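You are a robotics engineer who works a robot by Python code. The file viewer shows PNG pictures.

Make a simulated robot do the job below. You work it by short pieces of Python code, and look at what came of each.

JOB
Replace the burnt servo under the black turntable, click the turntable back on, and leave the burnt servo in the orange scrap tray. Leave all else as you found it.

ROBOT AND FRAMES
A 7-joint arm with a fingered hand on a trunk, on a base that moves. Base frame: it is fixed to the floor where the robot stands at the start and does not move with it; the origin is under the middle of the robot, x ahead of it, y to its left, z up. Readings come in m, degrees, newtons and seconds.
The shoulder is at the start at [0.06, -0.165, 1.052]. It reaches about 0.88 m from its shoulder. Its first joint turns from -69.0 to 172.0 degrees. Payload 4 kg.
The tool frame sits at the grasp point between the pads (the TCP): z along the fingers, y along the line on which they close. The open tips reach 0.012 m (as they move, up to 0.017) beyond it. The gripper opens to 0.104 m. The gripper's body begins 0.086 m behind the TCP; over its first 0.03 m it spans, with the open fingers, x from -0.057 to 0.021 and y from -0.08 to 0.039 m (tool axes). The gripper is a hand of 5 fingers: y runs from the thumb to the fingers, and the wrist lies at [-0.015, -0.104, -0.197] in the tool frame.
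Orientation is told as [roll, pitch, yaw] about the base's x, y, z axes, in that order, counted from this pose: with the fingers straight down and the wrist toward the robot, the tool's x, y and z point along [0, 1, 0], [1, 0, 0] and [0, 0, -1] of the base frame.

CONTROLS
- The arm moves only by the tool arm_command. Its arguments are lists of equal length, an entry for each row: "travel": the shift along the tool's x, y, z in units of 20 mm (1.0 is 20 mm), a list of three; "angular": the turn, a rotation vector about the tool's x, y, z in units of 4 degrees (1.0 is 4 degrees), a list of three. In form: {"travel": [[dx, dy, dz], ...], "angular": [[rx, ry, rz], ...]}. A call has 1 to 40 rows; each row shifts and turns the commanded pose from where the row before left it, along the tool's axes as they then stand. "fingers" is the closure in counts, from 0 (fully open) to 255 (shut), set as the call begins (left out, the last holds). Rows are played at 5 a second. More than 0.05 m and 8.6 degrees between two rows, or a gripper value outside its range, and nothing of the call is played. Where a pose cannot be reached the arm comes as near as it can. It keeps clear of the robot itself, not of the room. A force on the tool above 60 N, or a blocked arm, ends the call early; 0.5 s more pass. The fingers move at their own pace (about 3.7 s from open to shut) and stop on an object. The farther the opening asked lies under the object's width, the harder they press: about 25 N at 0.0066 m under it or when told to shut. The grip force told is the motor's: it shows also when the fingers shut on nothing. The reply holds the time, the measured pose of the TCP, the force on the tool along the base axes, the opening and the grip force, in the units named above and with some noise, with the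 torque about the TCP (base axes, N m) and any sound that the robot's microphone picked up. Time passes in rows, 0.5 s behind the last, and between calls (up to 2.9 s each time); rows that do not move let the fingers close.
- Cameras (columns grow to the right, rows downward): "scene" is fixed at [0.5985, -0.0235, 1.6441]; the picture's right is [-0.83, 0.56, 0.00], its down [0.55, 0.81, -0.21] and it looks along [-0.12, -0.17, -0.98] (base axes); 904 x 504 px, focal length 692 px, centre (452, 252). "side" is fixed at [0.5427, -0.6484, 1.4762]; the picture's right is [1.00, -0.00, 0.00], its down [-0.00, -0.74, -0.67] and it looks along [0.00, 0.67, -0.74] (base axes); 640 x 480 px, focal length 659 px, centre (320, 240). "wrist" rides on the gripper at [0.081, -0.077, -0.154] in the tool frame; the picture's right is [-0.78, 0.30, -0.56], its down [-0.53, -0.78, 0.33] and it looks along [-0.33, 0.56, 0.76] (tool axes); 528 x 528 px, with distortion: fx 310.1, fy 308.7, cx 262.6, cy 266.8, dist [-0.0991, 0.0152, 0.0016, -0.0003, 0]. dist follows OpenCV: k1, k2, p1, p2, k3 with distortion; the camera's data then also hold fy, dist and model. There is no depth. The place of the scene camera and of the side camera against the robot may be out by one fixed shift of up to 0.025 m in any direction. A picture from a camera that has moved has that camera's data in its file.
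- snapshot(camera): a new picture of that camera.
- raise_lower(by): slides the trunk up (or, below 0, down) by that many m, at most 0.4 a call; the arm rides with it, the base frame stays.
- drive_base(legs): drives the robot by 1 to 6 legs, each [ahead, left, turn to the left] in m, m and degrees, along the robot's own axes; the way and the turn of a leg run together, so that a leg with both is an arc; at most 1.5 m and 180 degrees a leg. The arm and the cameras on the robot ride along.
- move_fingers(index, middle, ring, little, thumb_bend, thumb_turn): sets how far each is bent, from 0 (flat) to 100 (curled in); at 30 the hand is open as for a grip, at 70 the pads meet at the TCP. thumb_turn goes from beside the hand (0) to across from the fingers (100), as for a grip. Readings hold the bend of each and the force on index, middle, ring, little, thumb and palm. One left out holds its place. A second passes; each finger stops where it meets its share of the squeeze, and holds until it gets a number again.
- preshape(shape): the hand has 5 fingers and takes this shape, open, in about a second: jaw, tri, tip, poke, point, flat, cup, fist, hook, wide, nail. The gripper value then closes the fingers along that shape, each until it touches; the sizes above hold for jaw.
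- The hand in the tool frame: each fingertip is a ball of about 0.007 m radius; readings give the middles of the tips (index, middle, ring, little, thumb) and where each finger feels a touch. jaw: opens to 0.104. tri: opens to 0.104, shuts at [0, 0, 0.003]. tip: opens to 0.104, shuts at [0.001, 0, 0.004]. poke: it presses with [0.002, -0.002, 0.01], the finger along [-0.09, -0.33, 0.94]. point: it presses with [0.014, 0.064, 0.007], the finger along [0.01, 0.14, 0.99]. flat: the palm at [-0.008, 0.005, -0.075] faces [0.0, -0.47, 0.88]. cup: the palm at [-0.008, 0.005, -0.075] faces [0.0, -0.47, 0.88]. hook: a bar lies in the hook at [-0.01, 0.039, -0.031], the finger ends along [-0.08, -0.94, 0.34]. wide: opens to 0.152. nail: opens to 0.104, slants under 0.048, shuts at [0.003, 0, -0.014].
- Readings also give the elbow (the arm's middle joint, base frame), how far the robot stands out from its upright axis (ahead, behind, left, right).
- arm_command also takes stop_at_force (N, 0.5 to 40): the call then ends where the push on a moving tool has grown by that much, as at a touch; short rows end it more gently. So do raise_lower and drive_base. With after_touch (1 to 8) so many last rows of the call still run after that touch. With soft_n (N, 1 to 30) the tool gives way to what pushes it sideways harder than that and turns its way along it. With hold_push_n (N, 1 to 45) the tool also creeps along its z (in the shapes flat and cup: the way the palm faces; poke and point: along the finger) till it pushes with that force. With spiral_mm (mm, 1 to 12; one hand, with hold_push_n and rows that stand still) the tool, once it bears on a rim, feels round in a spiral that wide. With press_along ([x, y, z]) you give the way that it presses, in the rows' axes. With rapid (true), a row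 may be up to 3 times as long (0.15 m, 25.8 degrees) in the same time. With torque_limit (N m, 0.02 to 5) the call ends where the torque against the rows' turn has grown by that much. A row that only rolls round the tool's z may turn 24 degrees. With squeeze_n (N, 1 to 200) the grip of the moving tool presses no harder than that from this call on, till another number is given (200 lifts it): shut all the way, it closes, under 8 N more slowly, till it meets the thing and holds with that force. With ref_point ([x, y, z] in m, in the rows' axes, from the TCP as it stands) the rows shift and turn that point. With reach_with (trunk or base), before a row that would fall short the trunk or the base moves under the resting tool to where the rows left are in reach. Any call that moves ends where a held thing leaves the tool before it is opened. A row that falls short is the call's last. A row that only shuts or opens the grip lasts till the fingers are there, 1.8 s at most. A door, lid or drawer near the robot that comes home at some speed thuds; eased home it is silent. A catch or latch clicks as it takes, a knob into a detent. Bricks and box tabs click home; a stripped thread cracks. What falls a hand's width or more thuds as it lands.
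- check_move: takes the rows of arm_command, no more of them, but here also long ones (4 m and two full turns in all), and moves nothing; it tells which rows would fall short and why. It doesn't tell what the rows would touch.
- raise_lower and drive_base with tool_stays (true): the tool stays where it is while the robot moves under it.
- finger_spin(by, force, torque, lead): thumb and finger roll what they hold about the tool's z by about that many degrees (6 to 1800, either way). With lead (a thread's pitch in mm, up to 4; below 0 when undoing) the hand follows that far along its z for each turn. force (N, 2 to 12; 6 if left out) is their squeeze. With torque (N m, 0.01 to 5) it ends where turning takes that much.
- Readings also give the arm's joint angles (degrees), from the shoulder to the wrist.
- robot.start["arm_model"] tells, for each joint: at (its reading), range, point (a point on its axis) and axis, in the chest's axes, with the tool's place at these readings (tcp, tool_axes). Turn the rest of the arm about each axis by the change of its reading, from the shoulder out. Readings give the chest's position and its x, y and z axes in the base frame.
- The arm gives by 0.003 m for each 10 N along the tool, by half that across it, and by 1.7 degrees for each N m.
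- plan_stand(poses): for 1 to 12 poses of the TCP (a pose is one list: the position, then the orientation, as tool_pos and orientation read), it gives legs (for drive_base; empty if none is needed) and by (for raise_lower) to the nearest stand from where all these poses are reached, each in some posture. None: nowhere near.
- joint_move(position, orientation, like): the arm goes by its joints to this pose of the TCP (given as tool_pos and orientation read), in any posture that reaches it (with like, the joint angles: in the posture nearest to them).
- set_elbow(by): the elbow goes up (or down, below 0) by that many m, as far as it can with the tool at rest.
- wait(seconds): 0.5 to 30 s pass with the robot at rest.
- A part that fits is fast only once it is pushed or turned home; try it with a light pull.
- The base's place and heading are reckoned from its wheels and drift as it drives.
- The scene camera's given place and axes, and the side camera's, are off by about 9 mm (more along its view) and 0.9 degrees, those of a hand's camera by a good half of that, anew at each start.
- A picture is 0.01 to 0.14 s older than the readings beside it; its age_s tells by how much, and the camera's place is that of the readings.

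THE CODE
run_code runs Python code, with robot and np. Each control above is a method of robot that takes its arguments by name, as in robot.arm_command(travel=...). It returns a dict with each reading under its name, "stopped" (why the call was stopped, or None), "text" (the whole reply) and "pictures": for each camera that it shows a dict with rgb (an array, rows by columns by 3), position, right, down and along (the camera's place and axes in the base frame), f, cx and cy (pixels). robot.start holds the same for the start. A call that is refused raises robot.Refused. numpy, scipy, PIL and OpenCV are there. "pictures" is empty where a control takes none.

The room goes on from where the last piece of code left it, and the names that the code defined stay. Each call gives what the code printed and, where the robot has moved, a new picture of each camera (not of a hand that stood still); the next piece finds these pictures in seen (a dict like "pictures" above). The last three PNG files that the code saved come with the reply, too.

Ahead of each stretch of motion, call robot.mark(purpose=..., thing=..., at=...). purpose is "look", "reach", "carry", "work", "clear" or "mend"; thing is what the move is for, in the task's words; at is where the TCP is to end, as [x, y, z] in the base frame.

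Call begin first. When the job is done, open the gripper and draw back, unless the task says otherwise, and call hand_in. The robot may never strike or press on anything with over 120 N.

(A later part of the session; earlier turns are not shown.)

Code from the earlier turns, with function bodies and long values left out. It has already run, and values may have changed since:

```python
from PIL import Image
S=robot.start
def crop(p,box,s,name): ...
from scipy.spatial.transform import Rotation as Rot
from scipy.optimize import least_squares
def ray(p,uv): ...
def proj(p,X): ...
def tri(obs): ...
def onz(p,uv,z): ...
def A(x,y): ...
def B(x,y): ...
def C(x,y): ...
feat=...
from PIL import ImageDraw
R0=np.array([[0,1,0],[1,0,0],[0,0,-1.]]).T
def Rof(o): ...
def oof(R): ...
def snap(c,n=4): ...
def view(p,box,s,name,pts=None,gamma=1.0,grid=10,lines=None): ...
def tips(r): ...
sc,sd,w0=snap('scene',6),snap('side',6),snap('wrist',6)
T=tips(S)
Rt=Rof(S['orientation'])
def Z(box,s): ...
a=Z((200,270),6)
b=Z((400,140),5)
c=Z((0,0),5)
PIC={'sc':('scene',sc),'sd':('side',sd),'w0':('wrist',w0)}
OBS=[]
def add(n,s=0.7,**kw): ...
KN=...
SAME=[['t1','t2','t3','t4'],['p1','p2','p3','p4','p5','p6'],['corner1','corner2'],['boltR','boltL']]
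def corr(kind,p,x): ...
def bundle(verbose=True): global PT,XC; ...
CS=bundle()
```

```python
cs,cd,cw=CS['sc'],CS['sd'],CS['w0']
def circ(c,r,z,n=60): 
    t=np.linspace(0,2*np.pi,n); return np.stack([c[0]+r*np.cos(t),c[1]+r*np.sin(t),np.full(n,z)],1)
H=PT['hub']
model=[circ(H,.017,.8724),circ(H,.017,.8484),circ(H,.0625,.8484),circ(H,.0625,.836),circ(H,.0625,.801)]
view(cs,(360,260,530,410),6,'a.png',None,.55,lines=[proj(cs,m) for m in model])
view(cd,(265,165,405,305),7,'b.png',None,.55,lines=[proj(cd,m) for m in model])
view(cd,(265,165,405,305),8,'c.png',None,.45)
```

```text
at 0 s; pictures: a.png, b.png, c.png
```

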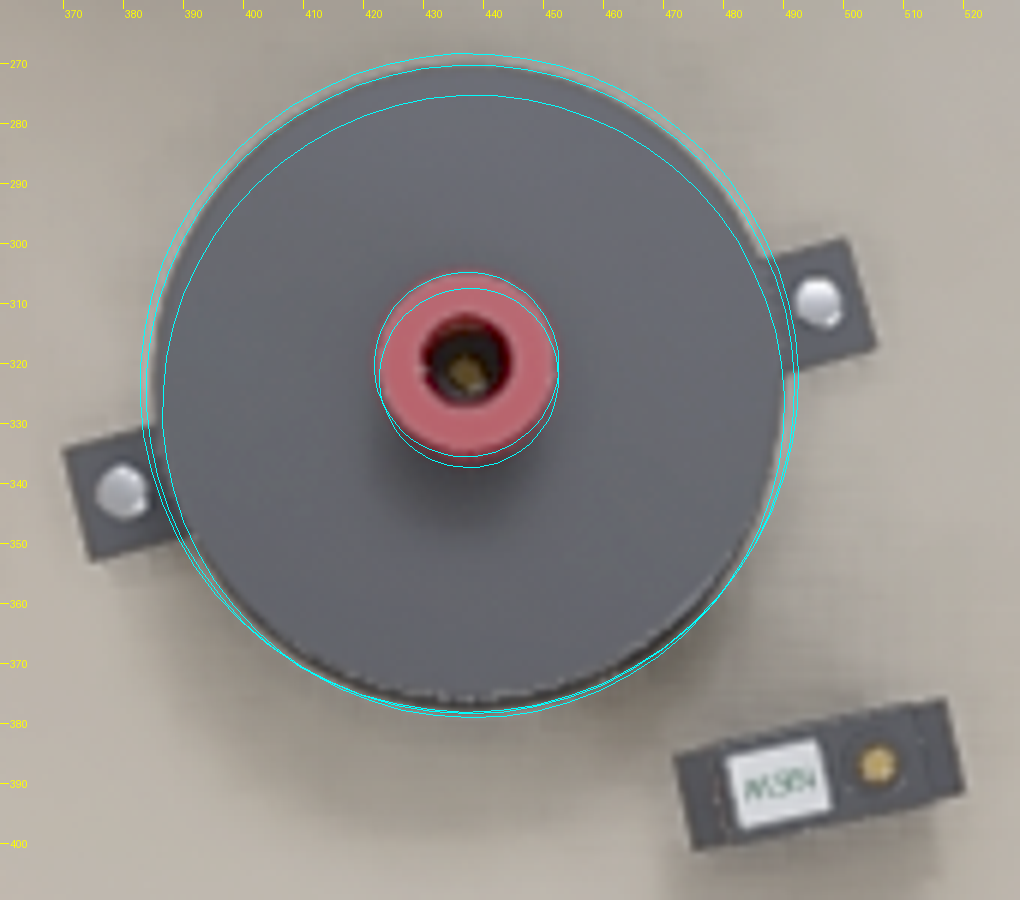

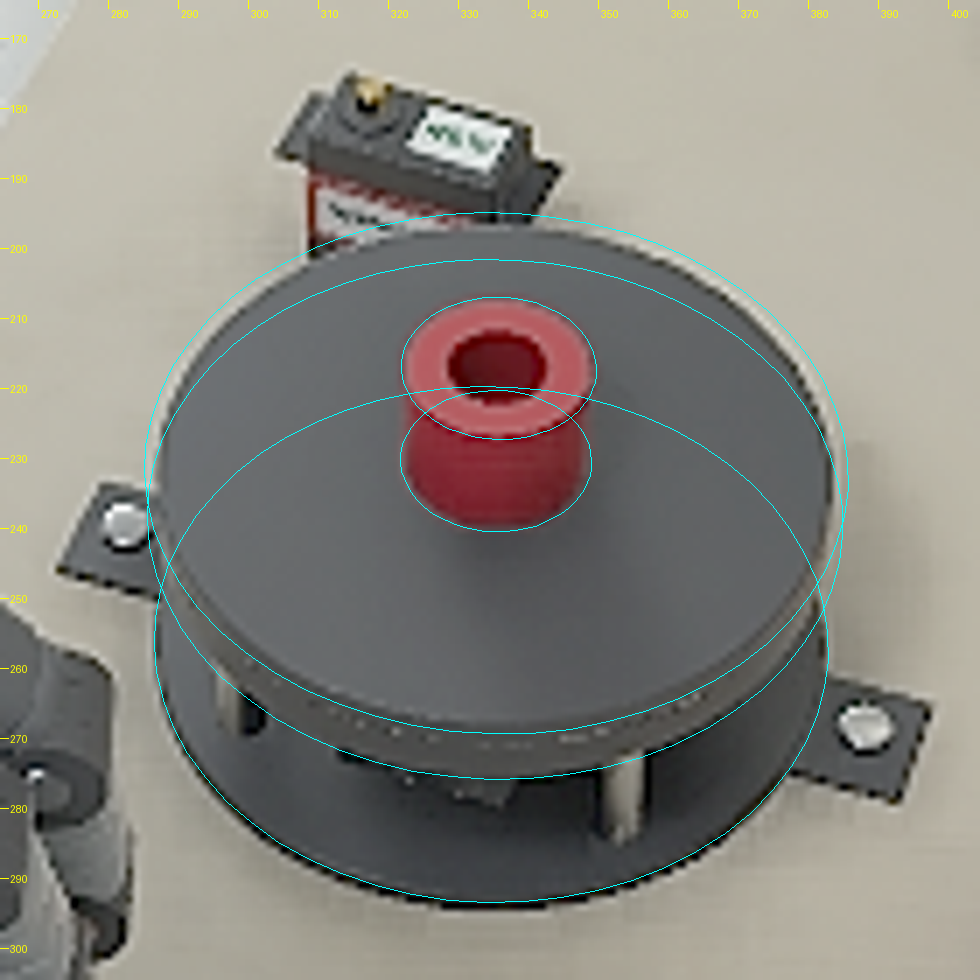

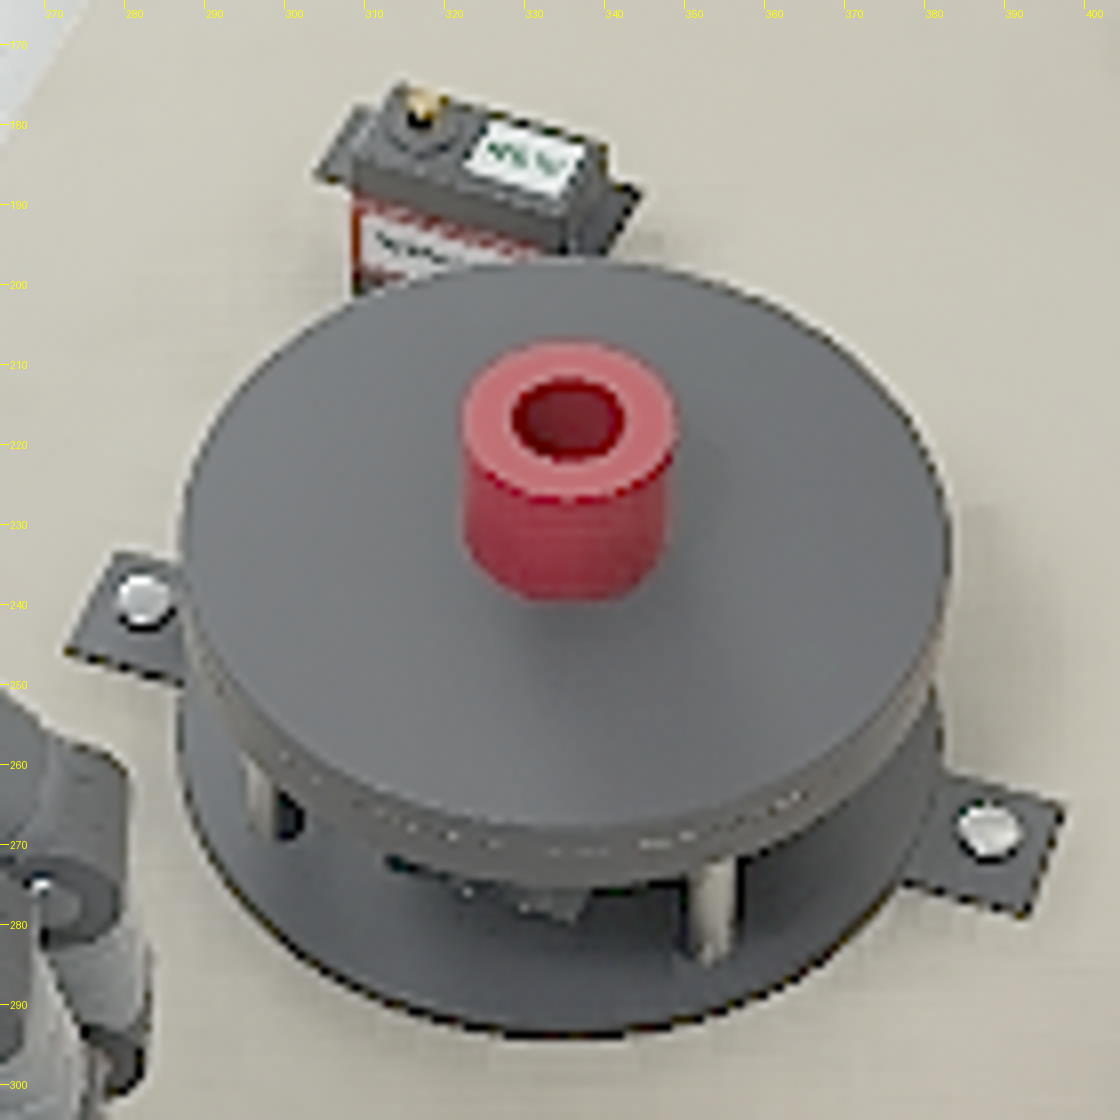

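```python
U=PT['boltL']-PT['boltR'];U[2]=0;U/=np.linalg.norm(U);V=np.array([-U[1],U[0],0]);print('base yaw',np.degrees(np.arctan2(U[1],U[0])))
def uv(X): return np.array([(X-H)@U,(X-H)@V,X[2]])
for q in [(313,272.5),(336,279.5),(322,276),(340,276),(353.5,283),(298,268)]: print(q,uv(onz(cd,q,.801)))
a=Z((360,260),6)
cn=[onz(cs,a(*q),.829) for q in [(673,754),(946,699),(966,792),(693,852)]]
print(np.array(cn),[np.linalg.norm(cn[i]-cn[i-1]) for i in range(4)],np.mean(cn,0))
d=(cn[0]-cn[1]+cn[3]-cn[2]);print('new yaw',np.degrees(np.arctan2(d[1],d[0])))
for k in PT: print(k,uv(PT[k]))
print('yellow',uv(onz(cd,(348,129),.8)),uv(onz(cd,(364,132),.8)))
def rows_from(p0,Ra,poses):
    tr=[];an=[];p=np.array(p0,float);R=Ra
    for q,Q in poses:
        tr.append((R.T@(q-p)/.02).tolist()); an.append((np.degrees(Rot.from_matrix(R.T@Q).as_rotvec())/4).tolist()); p=q;R=Q
    return tr,an
for yaw in (30,70,-20,160,-110):
    ps=[(np.array(q),Rof([0,0,yaw])) for q in [(.562,-.097,.93),(.562,-.097,.86),(.562,-.097,.92),(.56,-.23,.92),(.56,-.23,.82),(.562,-.097,.83),(.74,-.17,.9),(.74,-.17,.83),(.55,0,.9),(.55,0,.83),(.69,-.03,.82)]]
    tr,an=rows_from(S['tool_pos'],Rof(S['orientation']),ps)
    print(yaw,robot.check_move(travel=tr,angular=an)['text'])
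view(cd,(290,250,380,300),12,'a.png',None,.4)
view(cw,(0,150,140,230),8,'b.png',None,.4)
view(cs,(415,300,460,345),20,'c.png',None,.4)
```

```text
base yaw -19.527704629255425
(313, 272.5) [-0.0164 -0.0371  0.801 ]
(336, 279.5) [ 0.0146 -0.0379  0.801 ]
(322, 276) [-0.0038 -0.0385  0.801 ]
(340, 276) [ 0.0176 -0.0309  0.801 ]
(353.5, 283) [ 0.0371 -0.0358  0.801 ]
(298, 268) [-0.037  -0.0366  0.801 ]
[[ 0.5696 -0.0172  0.829 ]
 [ 0.5207  0.004   0.829 ]
 [ 0.5277  0.0204  0.829 ]
 [ 0.577  -0.      0.829 ]] [np.float64(0.018670423287046243), np.float64(0.05336742778603085), np.float64(0.017807943449567643), np.float64(0.05332466794113127)] [0.5488 0.0018 0.829 ]
new yaw -22.949631304471644
boltL [ 0.072  -0.0009  0.8045]
boltR [-0.0725 -0.0009  0.8044]
corner1 [-0.1387 -0.1907  0.7977]
corner2 [ 0.3361 -0.19    0.7978]
hub [0.     0.     0.8724]
label [-0.0371  0.0881  0.8359]
p1 [0.0505 0.1833 0.8038]
p2 [0.1336 0.1867 0.8037]
p3 [0.05   0.2099 0.8038]
p4 [0.133  0.2128 0.8037]
p5 [0.0771 0.2385 0.8037]
p6 [0.1041 0.2397 0.8037]
shaft [-0.0557  0.0892  0.8429]
t1 [ 0.118  -0.0559  0.8281]
t2 [ 0.2122 -0.0989  0.8281]
t3 [0.2727 0.032  0.828 ]
t4 [0.1774 0.0751 0.8281]
tabR1 [-0.0815 -0.0129  0.8011]
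yellow [-0.063   0.2509  0.8   ] [-0.0374  0.2523  0.8   ]
30 would fall short: row 7, 8, 9, 10, 11 (row 7: joint 1, 2 at its end (1 is at the shoulder); short by 0.036 m and 0.0 degrees; another posture of the arm reaches the last pose; with reach_with the robot looks for a place from which the rows are in reach)
fingertips at the last pose, as now bent (base frame): [[0.735, 0.006, 0.817], [0.744, -0.008, 0.816], [0.753, -0.023, 0.82], [0.758, -0.036, 0.839], [0.636, -0.057, 0.818]]
70 would fall short: row 7, 8, 9, 10, 11 (row 7: joint 1, 2 at its end (1 is at the shoulder); short by 0.107 m and 0.0 degrees; another posture of the arm reaches the last pose; with reach_with the robot looks for a place from which the rows are in reach)
fingertips at the last pose, as now bent (base frame): [[0.702, 0.029, 0.817], [0.718, 0.024, 0.816], [0.734, 0.018, 0.82], [0.747, 0.011, 0.839], [0.667, -0.083, 0.819]]
-20 would fall short: row 7, 8, 9, 10, 11 (row 7: joint 1, 2 at its end (1 is at the shoulder); short by 0.114 m and 0.0 degrees; another posture of the arm reaches the last pose; with reach_with the robot looks for a place from which the rows are in reach)
fingertips at the last pose, as now bent (base frame): [[0.744, -0.042, 0.817], [0.739, -0.058, 0.816], [0.733, -0.074, 0.821], [0.726, -0.088, 0.84], [0.632, -0.008, 0.818]]
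160 would fall short: row 1, 2, 3, 4, 5, 6, 7, 8, 9, 10, 11 (row 1: joint 1, 2 at its end (1 is at the shoulder); short by 0.04 m and 27.0 degrees; no clear posture reaches the last pose from here; it does with the base 0.2 m ahead and 0.0 to the left; with reach_with the robot looks for a place from which the rows are in reach)
fingertips at the last pose, as now bent (base frame): [[0.631, -0.014, 0.817], [0.636, 0.003, 0.816], [0.641, 0.019, 0.82], [0.648, 0.032, 0.839], [0.743, -0.048, 0.818]]
-110 would fall short: row 1, 2, 3, 4, 5, 6, 7, 8, 9, 10, 11 (row 1: joint 1, 2, 6 at its end (1 is at the shoulder); short by 0.07 m and 32.0 degrees; no clear posture reaches the last pose from here; it does with the base 0.1 m ahead and 0.0 to the left; it does with the tool turned by [13.0, -27.0, 0.0] degrees about the base axes; with reach_with the robot looks for a place from which the rows are in reach)
fingertips at the last pose, as now bent (base frame): [[0.673, -0.084, 0.818], [0.657, -0.08, 0.817], [0.641, -0.074, 0.82], [0.628, -0.067, 0.839], [0.708, 0.028, 0.818]]
at 0 s; pictures: scene, wrist, side, a.png, b.png, c.png
```

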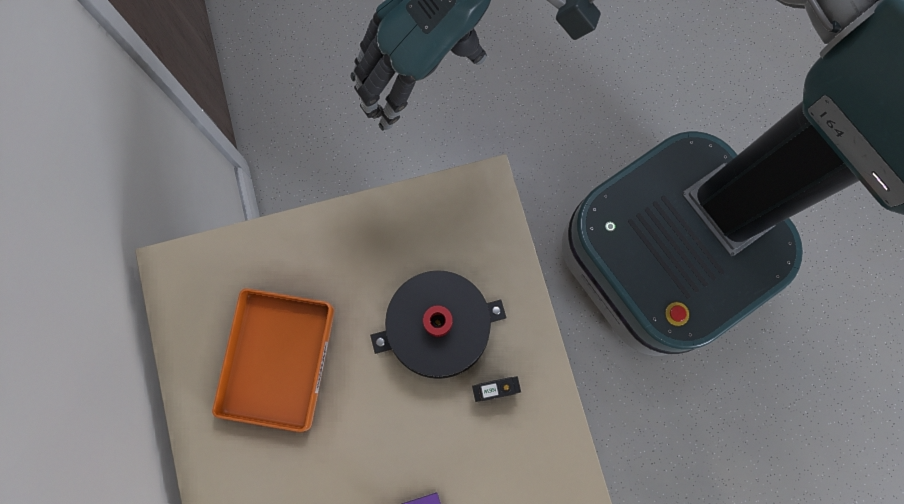

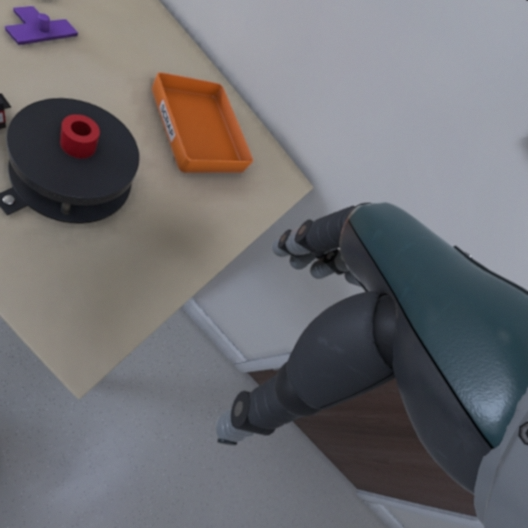

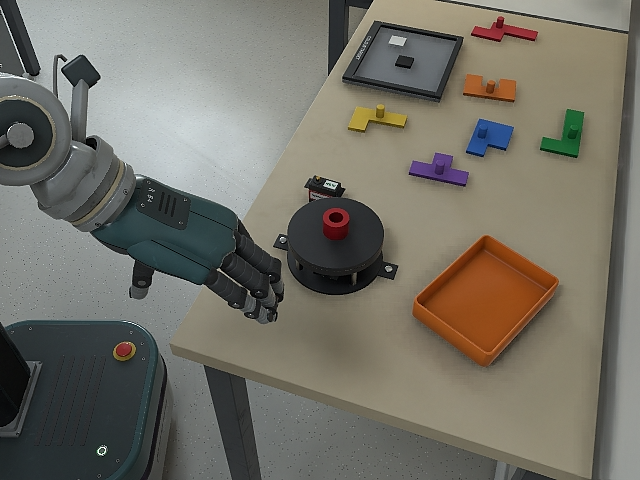

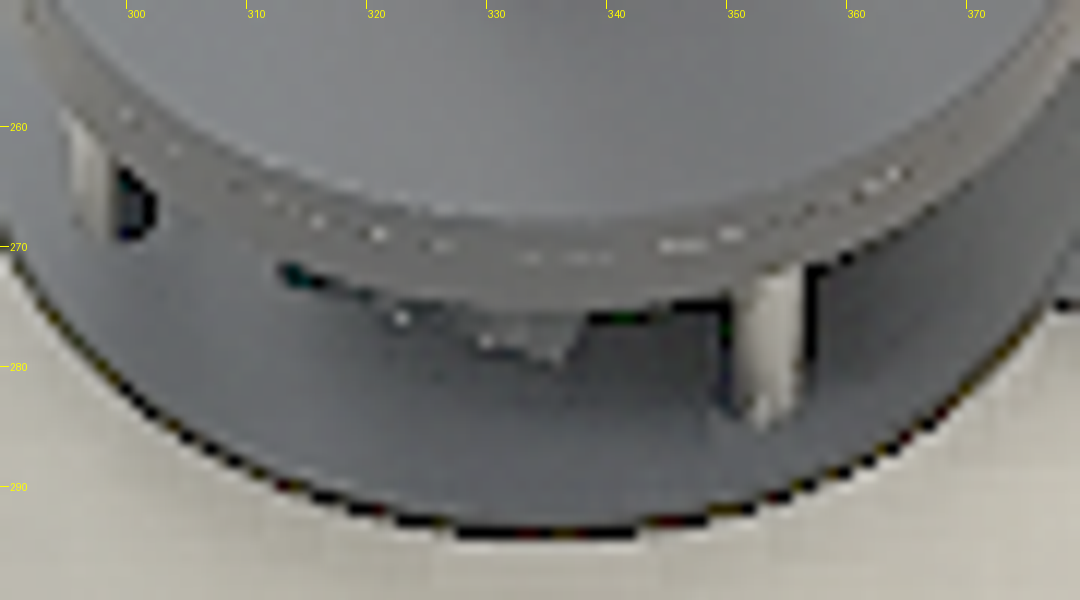

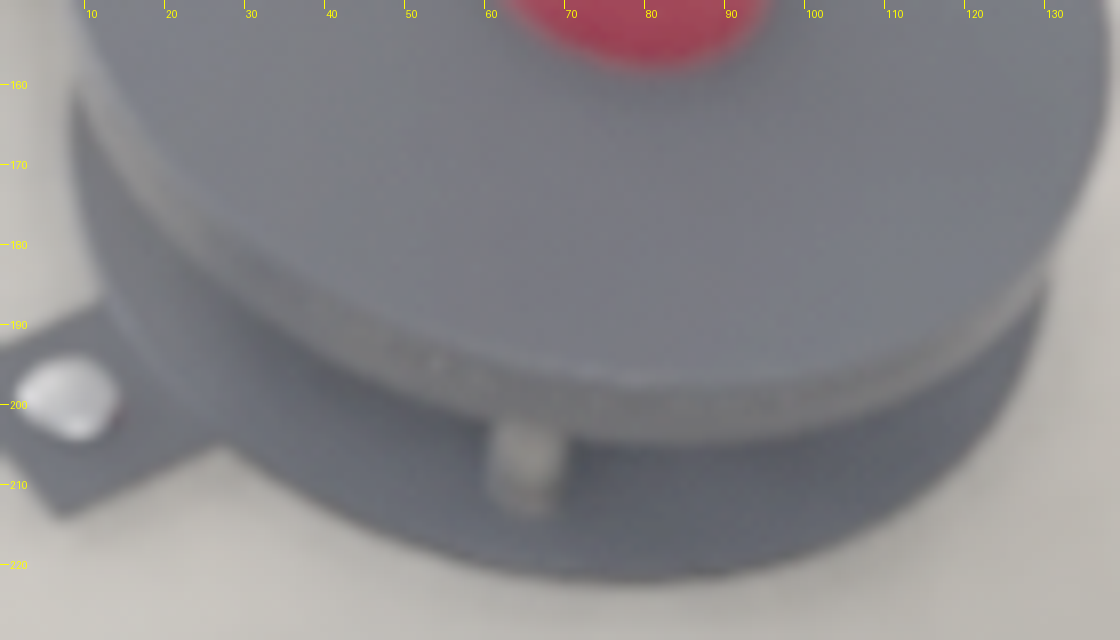

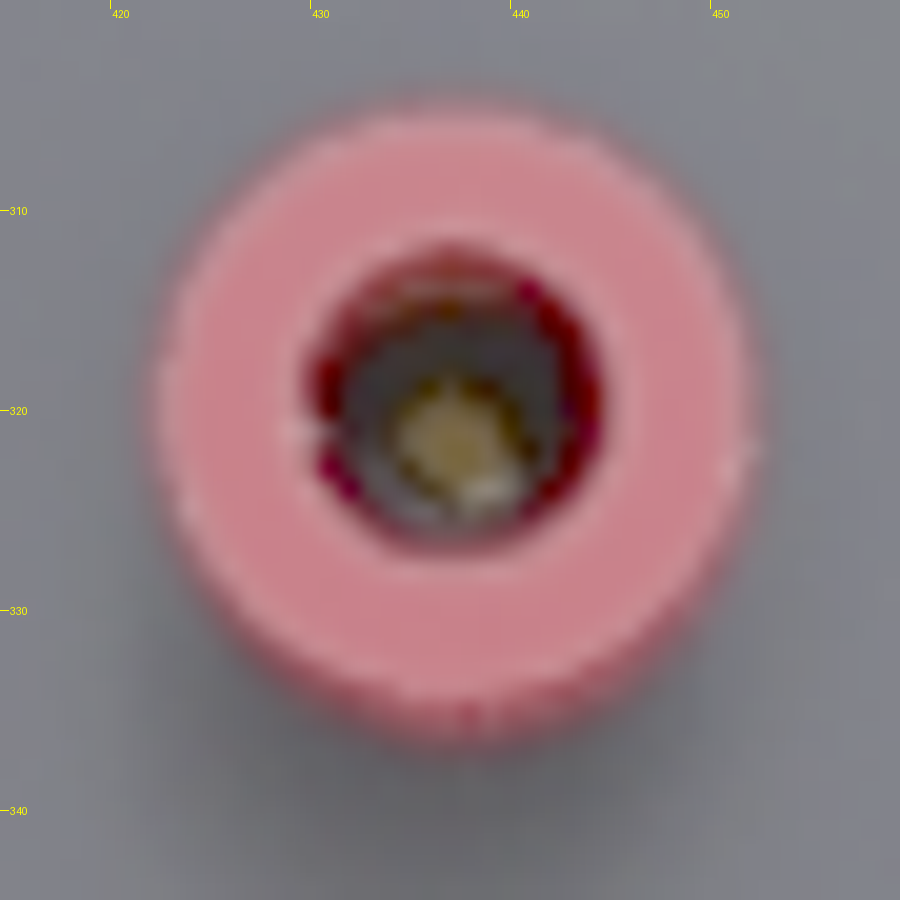

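```python
def W(u,v,z): 
    X=H+u*U+v*V; X[2]=z; return X
for name,park in (('A',(0.095,0.105)),('B',(0.035,-0.135))):
  for ty in (-19.5,10,30):
    for dz in (0,.05,.1,.15):
        seq=[(W(0,0,.92),-19.5),(W(0,0,.86),-19.5),(W(0,0,.92),-19.5),(W(*park,.92),-19.5),(W(*park,.82),-19.5),(W(*park,.9),-19.5),(W(0,-.01,.9),-19.5),(W(0,-.01,.83),-19.5),(W(0,-.01,.9),-19.5),
        (np.array([.735,-.175,.9]),ty),(np.array([.735,-.175,.83]),ty),(np.array([.735,-.175,.9]),ty),(np.array([.55,0,.9]),67),(np.array([.55,0,.83]),67),(np.array([.55,0,.9]),67),(W(0,-.01,.9),-19.5),(W(0,-.01,.83),-19.5),(W(0,-.01,.9),-19.5),(W(*park,.9),-19.5),(W(*park,.82),-19.5),(W(0,0,.92),-19.5),(W(0,0,.86),-19.5)]
        ps=[(q+[0,0,dz],Rof([0,0,y])) for q,y in seq]
        tr,an=rows_from(S['tool_pos'],Rof(S['orientation']),ps)
        print(name,ty,dz,robot.check_move(travel=tr,angular=an)['text'].split('\n')[0][:190])
print(robot.plan_stand(poses=[list(q)+[0,0,y] for q,y in [seq[i] for i in (1,4,7,9,10,12,13)]])['text'])
```

```text
A -19.5 0 would fall short: row 4, 5, 6, 7, 10, 11, 12, 13, 14, 19, 20, 21 (row 4: joint 1, 2 at its end (1 is at the shoulder); short by 0.107 m and 0.0 degrees; another posture of the arm reaches th
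A -19.5 0.05 would fall short: row 4, 5, 6, 7, 10, 11, 12, 13, 19, 20, 21 (row 4: joint 1, 2 at its end (1 is at the shoulder); short by 0.103 m and 0.0 degrees; another posture of the arm reaches the la
A -19.5 0.1 would fall short: row 4, 5, 6, 7, 10, 11, 12, 13, 19, 20, 21 (row 4: joint 1, 2 at its end (1 is at the shoulder); short by 0.109 m and 0.0 degrees; another posture of the arm reaches the la
A -19.5 0.15 would fall short: row 4, 5, 6, 7, 10, 11, 12, 13, 19, 20, 21 (row 4: joint 2 at its end (1 is at the shoulder); short by 0.121 m and 0.0 degrees; another posture of the arm reaches the last 
A 10 0 would fall short: row 4, 5, 6, 7, 10, 11, 12, 14, 19, 20, 21 (row 4: joint 1, 2 at its end (1 is at the shoulder); short by 0.107 m and 0.0 degrees; another posture of the arm reaches the la
A 10 0.05 would fall short: row 4, 5, 6, 7, 10, 11, 12, 19, 20, 21 (row 4: joint 1, 2 at its end (1 is at the shoulder); short by 0.103 m and 0.0 degrees; another posture of the arm reaches the last p
A 10 0.1 would fall short: row 4, 5, 6, 7, 10, 11, 12, 19, 20, 21 (row 4: joint 1, 2 at its end (1 is at the shoulder); short by 0.109 m and 0.0 degrees; another posture of the arm reaches the last p
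A 10 0.15 would fall short: row 4, 5, 6, 7, 10, 11, 12, 19, 20, 21 (row 4: joint 2 at its end (1 is at the shoulder); short by 0.121 m and 0.0 degrees; another posture of the arm reaches the last pose
A 30 0 would fall short: row 4, 5, 6, 7, 10, 11, 12, 14, 19, 20, 21 (row 4: joint 1, 2 at its end (1 is at the shoulder); short by 0.107 m and 0.0 degrees; another posture of the arm reaches the la
A 30 0.05 would fall short: row 4, 5, 6, 7, 10, 11, 12, 19, 20, 21 (row 4: joint 1, 2 at its end (1 is at the shoulder); short by 0.103 m and 0.0 degrees; another posture of the arm reaches the last p
A 30 0.1 would fall short: row 4, 5, 6, 7, 10, 11, 12, 19, 20, 21 (row 4: joint 1, 2 at its end (1 is at the shoulder); short by 0.109 m and 0.0 degrees; another posture of the arm reaches the last p
A 30 0.15 would fall short: row 4, 5, 6, 7, 10, 11, 12, 13, 19, 20, 21 (row 4: joint 2 at its end (1 is at the shoulder); short by 0.121 m and 0.0 degrees; another posture of the arm reaches the last 
B -19.5 0 would fall short: row 10, 11, 12, 13, 14 (row 10: joint 1, 2 at its end (1 is at the shoulder); short by 0.06 m and 0.0 degrees; another posture of the arm reaches the last pose; with reach_
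B -19.5 0.05 would fall short: row 10, 11, 12, 13 (row 10: joint 1, 2 at its end (1 is at the shoulder); short by 0.046 m and 0.0 degrees; another posture of the arm reaches the last pose; with reach_wit
B -19.5 0.1 would fall short: row 10, 11, 12, 13 (row 10: joint 1, 2 at its end (1 is at the shoulder); short by 0.047 m and 0.0 degrees; another posture of the arm reaches the last pose; with reach_wit
B -19.5 0.15 would fall short: row 10, 11, 12, 13 (row 10: joint 1, 2 at its end (1 is at the shoulder); short by 0.072 m and 0.0 degrees; another posture of the arm reaches the last pose; with reach_wit
B 10 0 would fall short: row 10, 11, 12, 14 (row 10: joint 1, 2 at its end (1 is at the shoulder); short by 0.013 m and 2.0 degrees; another posture of the arm reaches the last pose; with reach_wit
B 10 0.05 would fall short: row 10, 11, 12 (row 10: joint 1, 2 at its end (1 is at the shoulder); short by 0.006 m and 1.0 degrees; another posture of the arm reaches the last pose; with reach_with th
B 10 0.1 would fall short: row 10, 11, 12 (row 10: joint 1, 2 at its end (1 is at the shoulder); short by 0.009 m and 1.0 degrees; another posture of the arm reaches the last pose; with reach_with th
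B 10 0.15 would fall short: row 10, 11, 12 (row 10: joint 1, 2 at its end (1 is at the shoulder); short by 0.024 m and 4.0 degrees; another posture of the arm reaches the last pose; with reach_with th
B 30 0 would fall short: row 10, 11, 12, 14 (row 10: joint 1, 2 at its end (1 is at the shoulder); short by 0.017 m and 4.0 degrees; another posture of the arm reaches the last pose; with reach_wit
B 30 0.05 would fall short: row 10, 11, 12 (row 10: joint 1, 2 at its end (1 is at the shoulder); short by 0.01 m and 2.0 degrees; another posture of the arm reaches the last pose; with reach_with the
B 30 0.1 would fall short: row 10, 11, 12 (row 10: joint 1, 2 at its end (1 is at the shoulder); short by 0.012 m and 3.0 degrees; another posture of the arm reaches the last pose; with reach_with th
B 30 0.15 would fall short: row 10, 11, 12, 13 (row 10: joint 1, 2 at its end (1 is at the shoulder); short by 0.022 m and 6.0 degrees; another posture of the arm reaches the last pose; with reach_wit
legs: [[0.075, 0.0, 0.0]]
by: 0.0
at 0 s; pictures: scene, wrist, side
```

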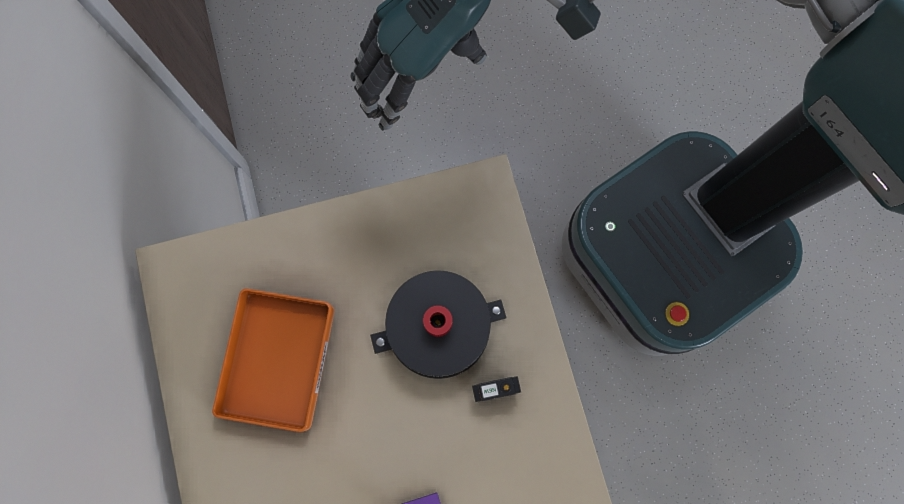

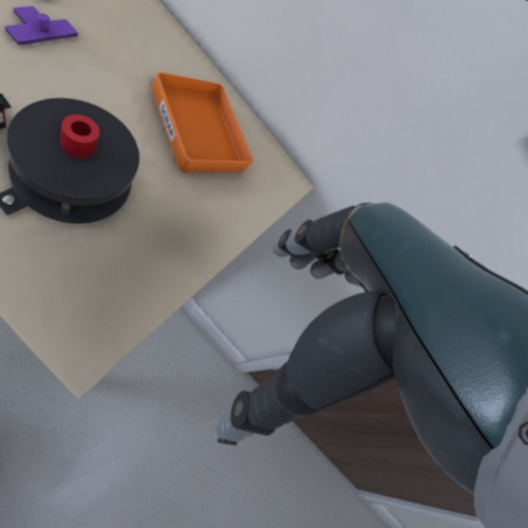

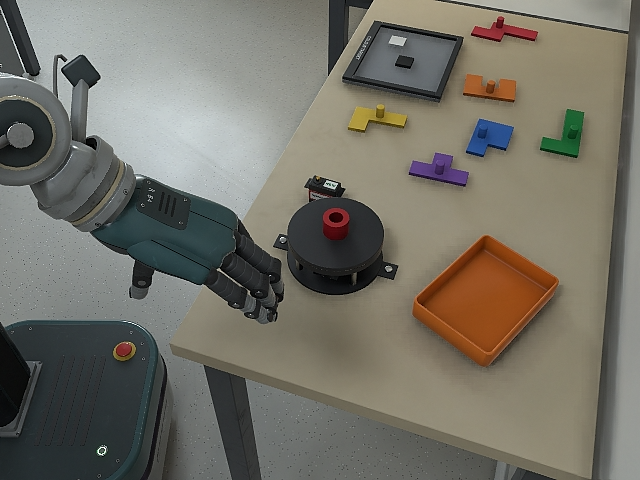

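```python
AM=S['arm_model'];q0=np.array(AM['at']);rng=np.array(AM['range']);AP=np.array(AM['point']);AX=np.array(AM['axis']);AX/=np.linalg.norm(AX,axis=1)[:,None]
CH=np.array(S['chest position']);CA=np.array(S['chest axes']).T
def fk(q,ch=None):
    ch=CH if ch is None else ch
    R=np.eye(3);t=np.zeros(3);pts=[]
    Q=Rot.from_rotvec(AX*np.radians(q-q0)[:,None]).as_matrix()
    for i in range(7):
        pts.append(R@AP[i]+t)
        t=t+R@(AP[i]-Q[i]@AP[i]);R=R@Q[i]
    return ch+CA@(R@AM['tcp']+t),CA@R@np.array(AM['tool_axes']).T,ch+np.array(pts)@CA.T
print(fk(q0))
def ik(p,R,qs,ch=None,w=1e-5):
    def f(q):
        a,b,_=fk(q,ch); return np.concatenate([a-p,.3*Rot.from_matrix(b@R.T).as_rotvec(),w*(q-qs)])
    r=least_squares(f,np.clip(qs,rng[:,0]+.1,rng[:,1]-.1),bounds=(rng[:,0],rng[:,1]),x_scale=30,max_nfev=60)
    return r.x,np.linalg.norm(r.fun[:6])
rs=np.random.RandomState(0)
for nm,p,y in [('hub',W(0,0,.92),-19.5),('servo',W(0,-.01,.83),-19.5),('tray',np.array([.735,-.175,.83]),15),('new',np.array([.55,0,.83]),67),('parkA',W(.095,.105,.83),30),('parkB',W(.035,-.135,.83),-10)]:
    sol=[]
    for i in range(30):
        q,e=ik(p,Rof([0,0,y]),rs.uniform(rng[:,0],rng[:,1]))
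        if e<1e-3: sol.append(q)
    print(nm,len(sol))
    for q in sorted([s for s in sol if s[5]<0 or abs(s[6])<90],key=lambda q:q[0])[::2]: print('  ',np.round(q),fk(q)[2][3])
```

```text
(array([ 0.4357, -0.2835,  0.9799]), array([[ 0.0002,  1.    ,  0.0003],
       [ 1.    , -0.0002, -0.0024],
       [-0.0024,  0.0003, -1.    ]]), array([[ 0.0605, -0.095 ,  1.0508],
       [ 0.0605, -0.165 ,  1.0508],
       [ 0.0544, -0.2552,  1.0982],
       [ 0.0597, -0.4649,  1.2123],
       [ 0.1541, -0.4207,  1.2075],
       [ 0.3312, -0.298 ,  1.1771],
       [ 0.3643, -0.2981,  1.1332]]))
hub 19
   [-66. 142.  72. 110.  69. -81.  92.] [ 0.3173 -0.361   1.1586]
   [-53. 147.  55. 110.  77. -69.  96.] [ 0.3016 -0.3364  1.2196]
   [  45.  -22.    1.  110.  -37. -115.    1.] [ 0.2979 -0.0379  0.8423]
   [  67.   30.  -49.  110.   37. -115.   68.] [ 0.3441 -0.3223  0.9466]
   [  67.   30.  -49.  110.   37. -115.   68.] [ 0.3441 -0.3223  0.9466]
   [  78.   36.  -63.  110.   48. -107.   77.] [ 0.3415 -0.3509  1.0007]
   [ 123.   35. -119.  110. -106.   73.  -85.] [ 0.3075 -0.3469  1.199 ]
servo 19
   [-62. 147.  51. 112.  64. -65. 106.] [ 0.3255 -0.3374  1.1774]
   [  31.  -20.    0.  112.  -33. -105.    5.] [ 0.2443 -0.0495  0.7883]
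   [  35.    5.  -18.  112.   -7. -114.   31.] [ 0.2715 -0.186   0.7843]
   [  53.   32.  -48.  112.   27. -108.   66.] [ 0.3065 -0.3303  0.883 ]
   [ 100.   41. -107.  112.   56.  -80.   97.] [ 0.3275 -0.3722  1.093 ]
   [ 125.   27. -139.  112.   67.  -57.  110.] [ 0.3219 -0.308   1.2158]
   [ 130.   21. -147.  112. -110.   49.  -66.] [ 0.3173 -0.2764  1.2449]
tray 17
   [ 58.  15. -15.  64.  28. -82.  -7.] [ 0.3496 -0.2465  0.8903]
   [ 60.  22. -28.  64.  39. -78.  -0.] [ 0.3473 -0.2811  0.9084]
   [ 69. -20.  52.  64. -31. -81. -46.] [ 0.3682 -0.0634  0.946 ]
   [ 113.  -13.  147.   64. -100.  -38.  -68.] [ 0.3739 -0.1019  1.1684]
new 17
   [  42.    4.  -14.   97.   44. -106.  -31.] [ 0.3009 -0.182   0.8102]
   [  44.   10.  -21.   97.   52. -101.  -26.] [ 0.3066 -0.219   0.8216]
   [ 58.  30. -49.  97.  73. -79. -15.] [ 0.3246 -0.321   0.9027]
   [ 75.  37. -73.  97.  86. -62. -11.] [ 0.3335 -0.3568  0.9823]
   [ 82.  39. -82.  97.  90. -57. -11.] [ 0.3357 -0.3619  1.0124]
   [ 87.  39. -89.  97.  94. -52. -11.] [ 0.3371 -0.3631  1.0349]
parkA 14
   [ 53. -23.  20.  75. -10. -92. -37.] [ 0.3254 -0.0386  0.878 ]
   [ 59.  16. -37.  75.  43. -80.   3.] [ 0.3527 -0.2445  0.895 ]
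   [ 67.  23. -54.  75.  54. -72.  11.] [ 0.3593 -0.2816  0.9363]
   [ 75.  27. -69.  75.  64. -64.  16.] [ 0.3638 -0.3018  0.9778]
   [ 79.  28. -76.  75.  68. -61.  17.] [ 0.3653 -0.3072  0.997 ]
   [ 91.  29. -96.  75.  80. -50.  21.] [ 0.3683 -0.3109  1.0547]
   [ 117.   13. -147.   75.  132.  -20.    7.] [ 0.364  -0.2325  1.1899]
parkB 18
   [-39. 147.  12. 115.  60. -29. 101.] [ 0.2572 -0.3467  1.2612]
   [  30.   15.    2.  115.   10. -108.   11.] [ 0.2438 -0.2543  0.778 ]
   [  37.  -15.   24.  115.  -20. -106.  -22.] [ 0.2743 -0.0875  0.7972]
   [  42.  -23.   32.  115.  -28. -101.  -32.] [ 0.284  -0.0419  0.8251]
   [ 43.  52. -33. 115.  41. -91.  48.] [ 0.2214 -0.4246  0.9001]
   [ 102.   64. -108.  115.   56.  -65.   71.] [ 0.2259 -0.4614  1.0786]
at 0 s; pictures: none, as the robot has not moved
```

```python
for tgt,yaw,seed in [(W(-.005,-.02,.935),-10,[95,42,-90,110,60,-85,80]),(W(-.005,-.02,.935),-10,[110,40,-110,110,68,-75,85]),(W(-.005,-.02,.935),-10,[80,40,-65,110,50,-100,70])]:
    q1,e=ik(tgt,Rof([0,0,yaw]),np.array(seed,float)); print(np.round(q1),e)
    for s in np.linspace(0,1,11):
        p,R,pts=fk(q0+(q1-q0)*s); print(round(s,1),p,np.round(oof(R)),pts[3])
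```

```text
[100.  46. -87. 113.  64. -88.  76.] 2.2159356509992122e-07
0.0 [ 0.4357 -0.2835  0.9799] [-0. -0. -0.] [ 0.0597 -0.4649  1.2123]
0.1 [ 0.4361 -0.3101  0.9704] [ 6. -0. -7.] [ 0.0457 -0.4836  1.1702]
0.2 [ 0.44   -0.3211  0.9541] [ 11.   1. -12.] [ 0.0453 -0.4966  1.1267]
0.3 [ 0.449  -0.3167  0.9355] [ 16.   3. -15.] [ 0.0583 -0.5037  1.086 ]
0.4 [ 0.4625 -0.2988  0.9186] [ 19.   6. -16.] [ 0.0832 -0.5048  1.0517]
0.5 [ 0.4788 -0.2704  0.9064] [ 20.   8. -15.] [ 0.1176 -0.4999  1.0272]
0.6 [ 0.4956 -0.2356  0.9004] [ 20.   9. -14.] [ 0.1581 -0.4893  1.0147]
0.7 [ 0.5113 -0.1987  0.9005] [ 18.   9. -12.] [ 0.2011 -0.4732  1.0156]
0.8 [ 0.5253 -0.164   0.9064] [ 14.   8. -11.] [ 0.2425 -0.4521  1.0298]
0.9 [ 0.5381 -0.1349  0.9177] [  7.   5. -10.] [ 0.2786 -0.4265  1.0565]
1.0 [ 0.5505 -0.114   0.935 ] [ -0.  -0. -10.] [ 0.3062 -0.397   1.0935]
[ 116.   45. -107.  113.   71.  -77.   81.] 2.3876732052161753e-07
0.0 [ 0.4357 -0.2835  0.9799] [-0. -0. -0.] [ 0.0597 -0.4649  1.2123]
0.1 [ 0.4359 -0.309   0.9695] [ 7. -0. -8.] [ 0.0427 -0.4841  1.1683]
0.2 [ 0.4409 -0.3153  0.952 ] [ 14.   1. -13.] [ 0.0421 -0.4973  1.123 ]
0.3 [ 0.4518 -0.3034  0.9331] [ 20.   4. -15.] [ 0.0574 -0.5042  1.0817]
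0.4 [ 0.467  -0.2766  0.9173] [ 25.   7. -15.] [ 0.0862 -0.5046  1.0494]
0.5 [ 0.4835 -0.2397  0.9072] [ 27.   9. -13.] [ 0.1249 -0.4988  1.0302]
0.6 [ 0.4987 -0.1988  0.9031] [ 26.  10. -11.] [ 0.1685 -0.4871  1.0263]
0.7 [ 0.5116 -0.1605  0.9037] [23. 10. -9.] [ 0.2118 -0.4699  1.0387]
0.8 [ 0.523  -0.1307  0.9083] [17.  9. -8.] [ 0.2497 -0.4478  1.0664]
0.9 [ 0.5353 -0.1143  0.9176] [ 9.  6. -8.] [ 0.2776 -0.4214  1.1069]
1.0 [ 0.5505 -0.114   0.935 ] [ -0.  -0. -10.] [ 0.292  -0.3913  1.1565]
[  80.   43.  -63.  113.   54. -101.   69.] 1.6325588604321078e-07
0.0 [ 0.4357 -0.2835  0.9799] [-0. -0. -0.] [ 0.0597 -0.4649  1.2123]
0.1 [ 0.4371 -0.3103  0.9706] [ 4. -0. -6.] [ 0.0501 -0.4841  1.1694]
0.2 [ 0.4411 -0.3245  0.955 ] [  7.   1. -11.] [ 0.0518 -0.4972  1.1252]
0.3 [ 0.4492 -0.3258  0.9367] [ 11.   2. -14.] [ 0.0647 -0.504   1.0827]
0.4 [ 0.4615 -0.315   0.9192] [ 13.   4. -15.] [ 0.0878 -0.5044  1.0449]
0.5 [ 0.4771 -0.2937  0.9054] [ 14.   6. -15.] [ 0.1197 -0.4984  1.0142]
0.6 [ 0.4945 -0.2641  0.8975] [ 14.   7. -15.] [ 0.1581 -0.4861  0.9927]
0.7 [ 0.5118 -0.2289  0.8965] [ 12.   7. -14.] [ 0.2003 -0.4678  0.9818]
0.8 [ 0.5275 -0.1907  0.9027] [  9.   6. -12.] [ 0.2434 -0.444   0.9822]
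0.9 [ 0.5407 -0.1517  0.9157] [  5.   4. -11.] [ 0.2844 -0.4152  0.9935]
1.0 [ 0.5505 -0.114   0.935 ] [ -0.  -0. -10.] [ 0.3207 -0.3819  1.015 ]
at 0 s; pictures: none, as the robot has not moved
```

```python
def rep(r):
    global L
    L=r
    print(r['text'].split('\njoint angles')[0].replace('\n',' | '),'| q',r.get('joint angles'),'| chest',r.get('chest position'),'| stopped',r['stopped'])
    rest=[l for l in r['text'].split('\n') if l.split(':')[0] not in S]
    if rest: print('   >>',rest)
    return r
tgt=W(-.003,-.008,.945)
robot.mark(purpose='reach',thing='black turntable (red hub)',at=W(0,0,.862).tolist())
rep(robot.preshape(shape='tri'))
rep(robot.joint_move(position=tgt.tolist(),orientation=[0,0,-10],like=[104,45,-92,112,66,-86,77]))
```

```text
t: 0.9 | tool_pos: [0.4373, -0.2875, 0.9788] | orientation: [0.1, 0.0, -0.1] | ft_force: [-0.8, -0.6, -0.3] | torque: [-0.03, -0.03, 0.04] | gripper_width: 0.1023 | finger_force: 0.0 | shape: tri | bend: [31.0, 30.0, 92.0, 92.0, 30.0, 97.0] | finger forces: [0.1, 0.0, 0.0, 0.1, 0.0, 0.0] | fingertips: [[0.0095, 0.0577, 0.0034], [-0.0085, 0.059, 0.0037], [-0.0248, -0.0086, -0.0499], [-0.036, -0.0089, -0.0557], [0.0001, -0.0595, 0.0022]] | q [7.4, 117.8, 3.5, 127.8, 93.4, -53.1, 44.9] | chest [0.0017, -0.0036, 1.0509] | stopped None
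t: 5.4 | tool_pos: [0.5561, -0.1042, 0.9454] | orientation: [0.0, -0.2, -9.9] | ft_force: [0.4, -1.0, 0.1] | torque: [-0.01, 0.0, 0.02] | gripper_width: 0.1023 | finger_force: 0.1 | shape: tri | bend: [31.0, 30.0, 95.0, 96.0, 30.0, 97.0] | finger forces: [0.0, 0.0, 0.0, 0.1, 0.0, 0.1] | fingertips: [[0.0095, 0.0577, 0.0034], [-0.0085, 0.059, 0.0037], [-0.0249, -0.0067, -0.0556], [-0.0359, -0.0088, -0.0614], [0.0003, -0.0599, 0.0019]] | q [101.7, 43.7, -87.7, 111.6, 65.3, -88.4, 77.1] | chest [0.0034, -0.0017, 1.0501] | stopped None
at 5 s; pictures: scene, wrist, side
```

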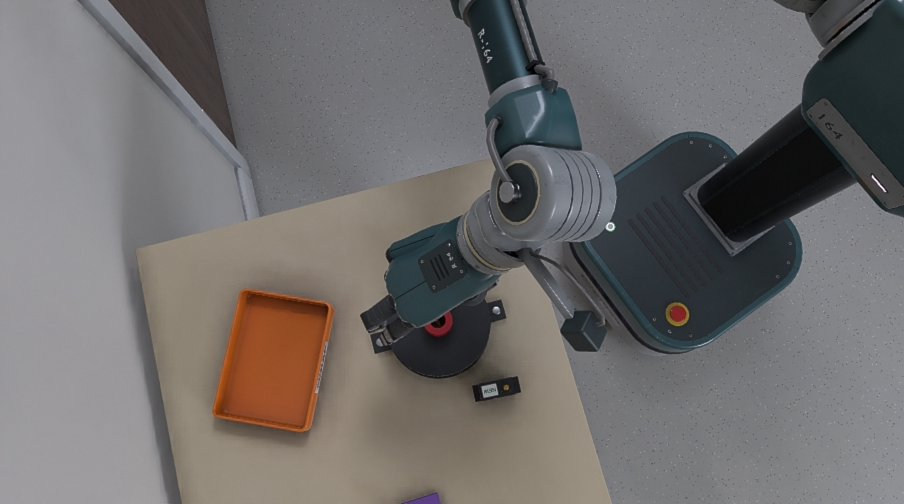

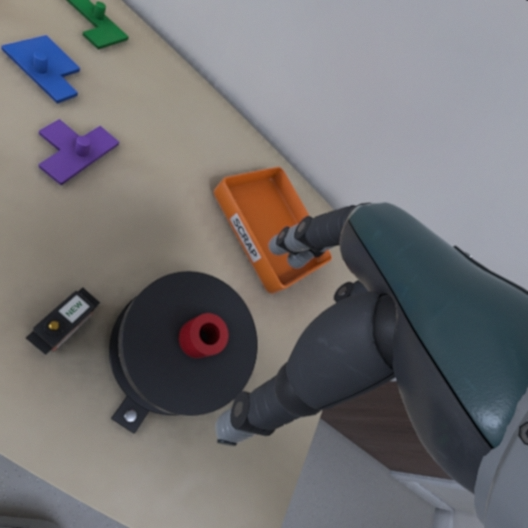

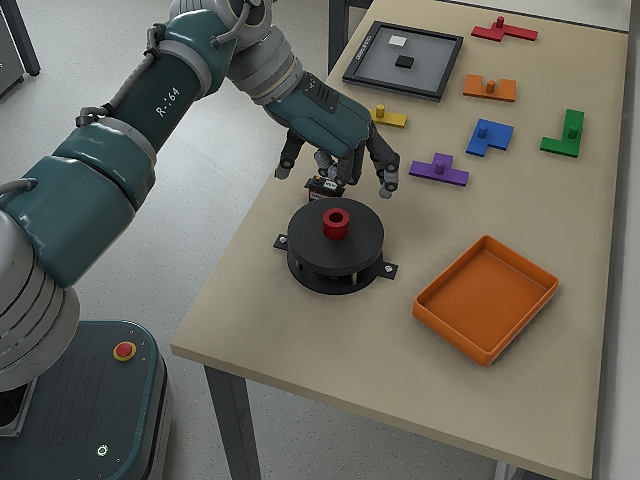

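```python
w1=snap('wrist');sd1=snap('side');T1=tips(L)
c1=corr('wrist',w1,XC)
allp=np.array(list(PT.values()))
view(w1,(15,260,275,450),5,'a.png',proj(c1,allp),.6)
view(w1,(20,100,340,300),4,'b.png',proj(c1,allp),.8)
view(sd1,(265,140,410,215),8,'c.png',proj(cd,T1),.7)
Rt=Rof(L['orientation']);print(Rt.T@(w1['position']-L['tool_pos']),[Rt.T@w1[k] for k in ('right','down','along')])
print(fk(np.array(L['joint angles']),np.array(L['chest position']))[0],L['chest axes'],L['robot x, y, heading'])
```

```text
[ 0.0826 -0.0783 -0.1534] [array([-0.7768,  0.2956, -0.5562]), array([-0.5336, -0.7779,  0.332 ]), array([-0.3346,  0.5546,  0.7619])]
[ 0.556  -0.0982  0.9469] [[1.0, 0.0, -0.0026], [0.0, 1.0, 0.0024], [0.0026, -0.0024, 1.0]] [-0.0007, -0.0007, 0.3]
at 5 s; pictures: a.png, b.png, c.png
```

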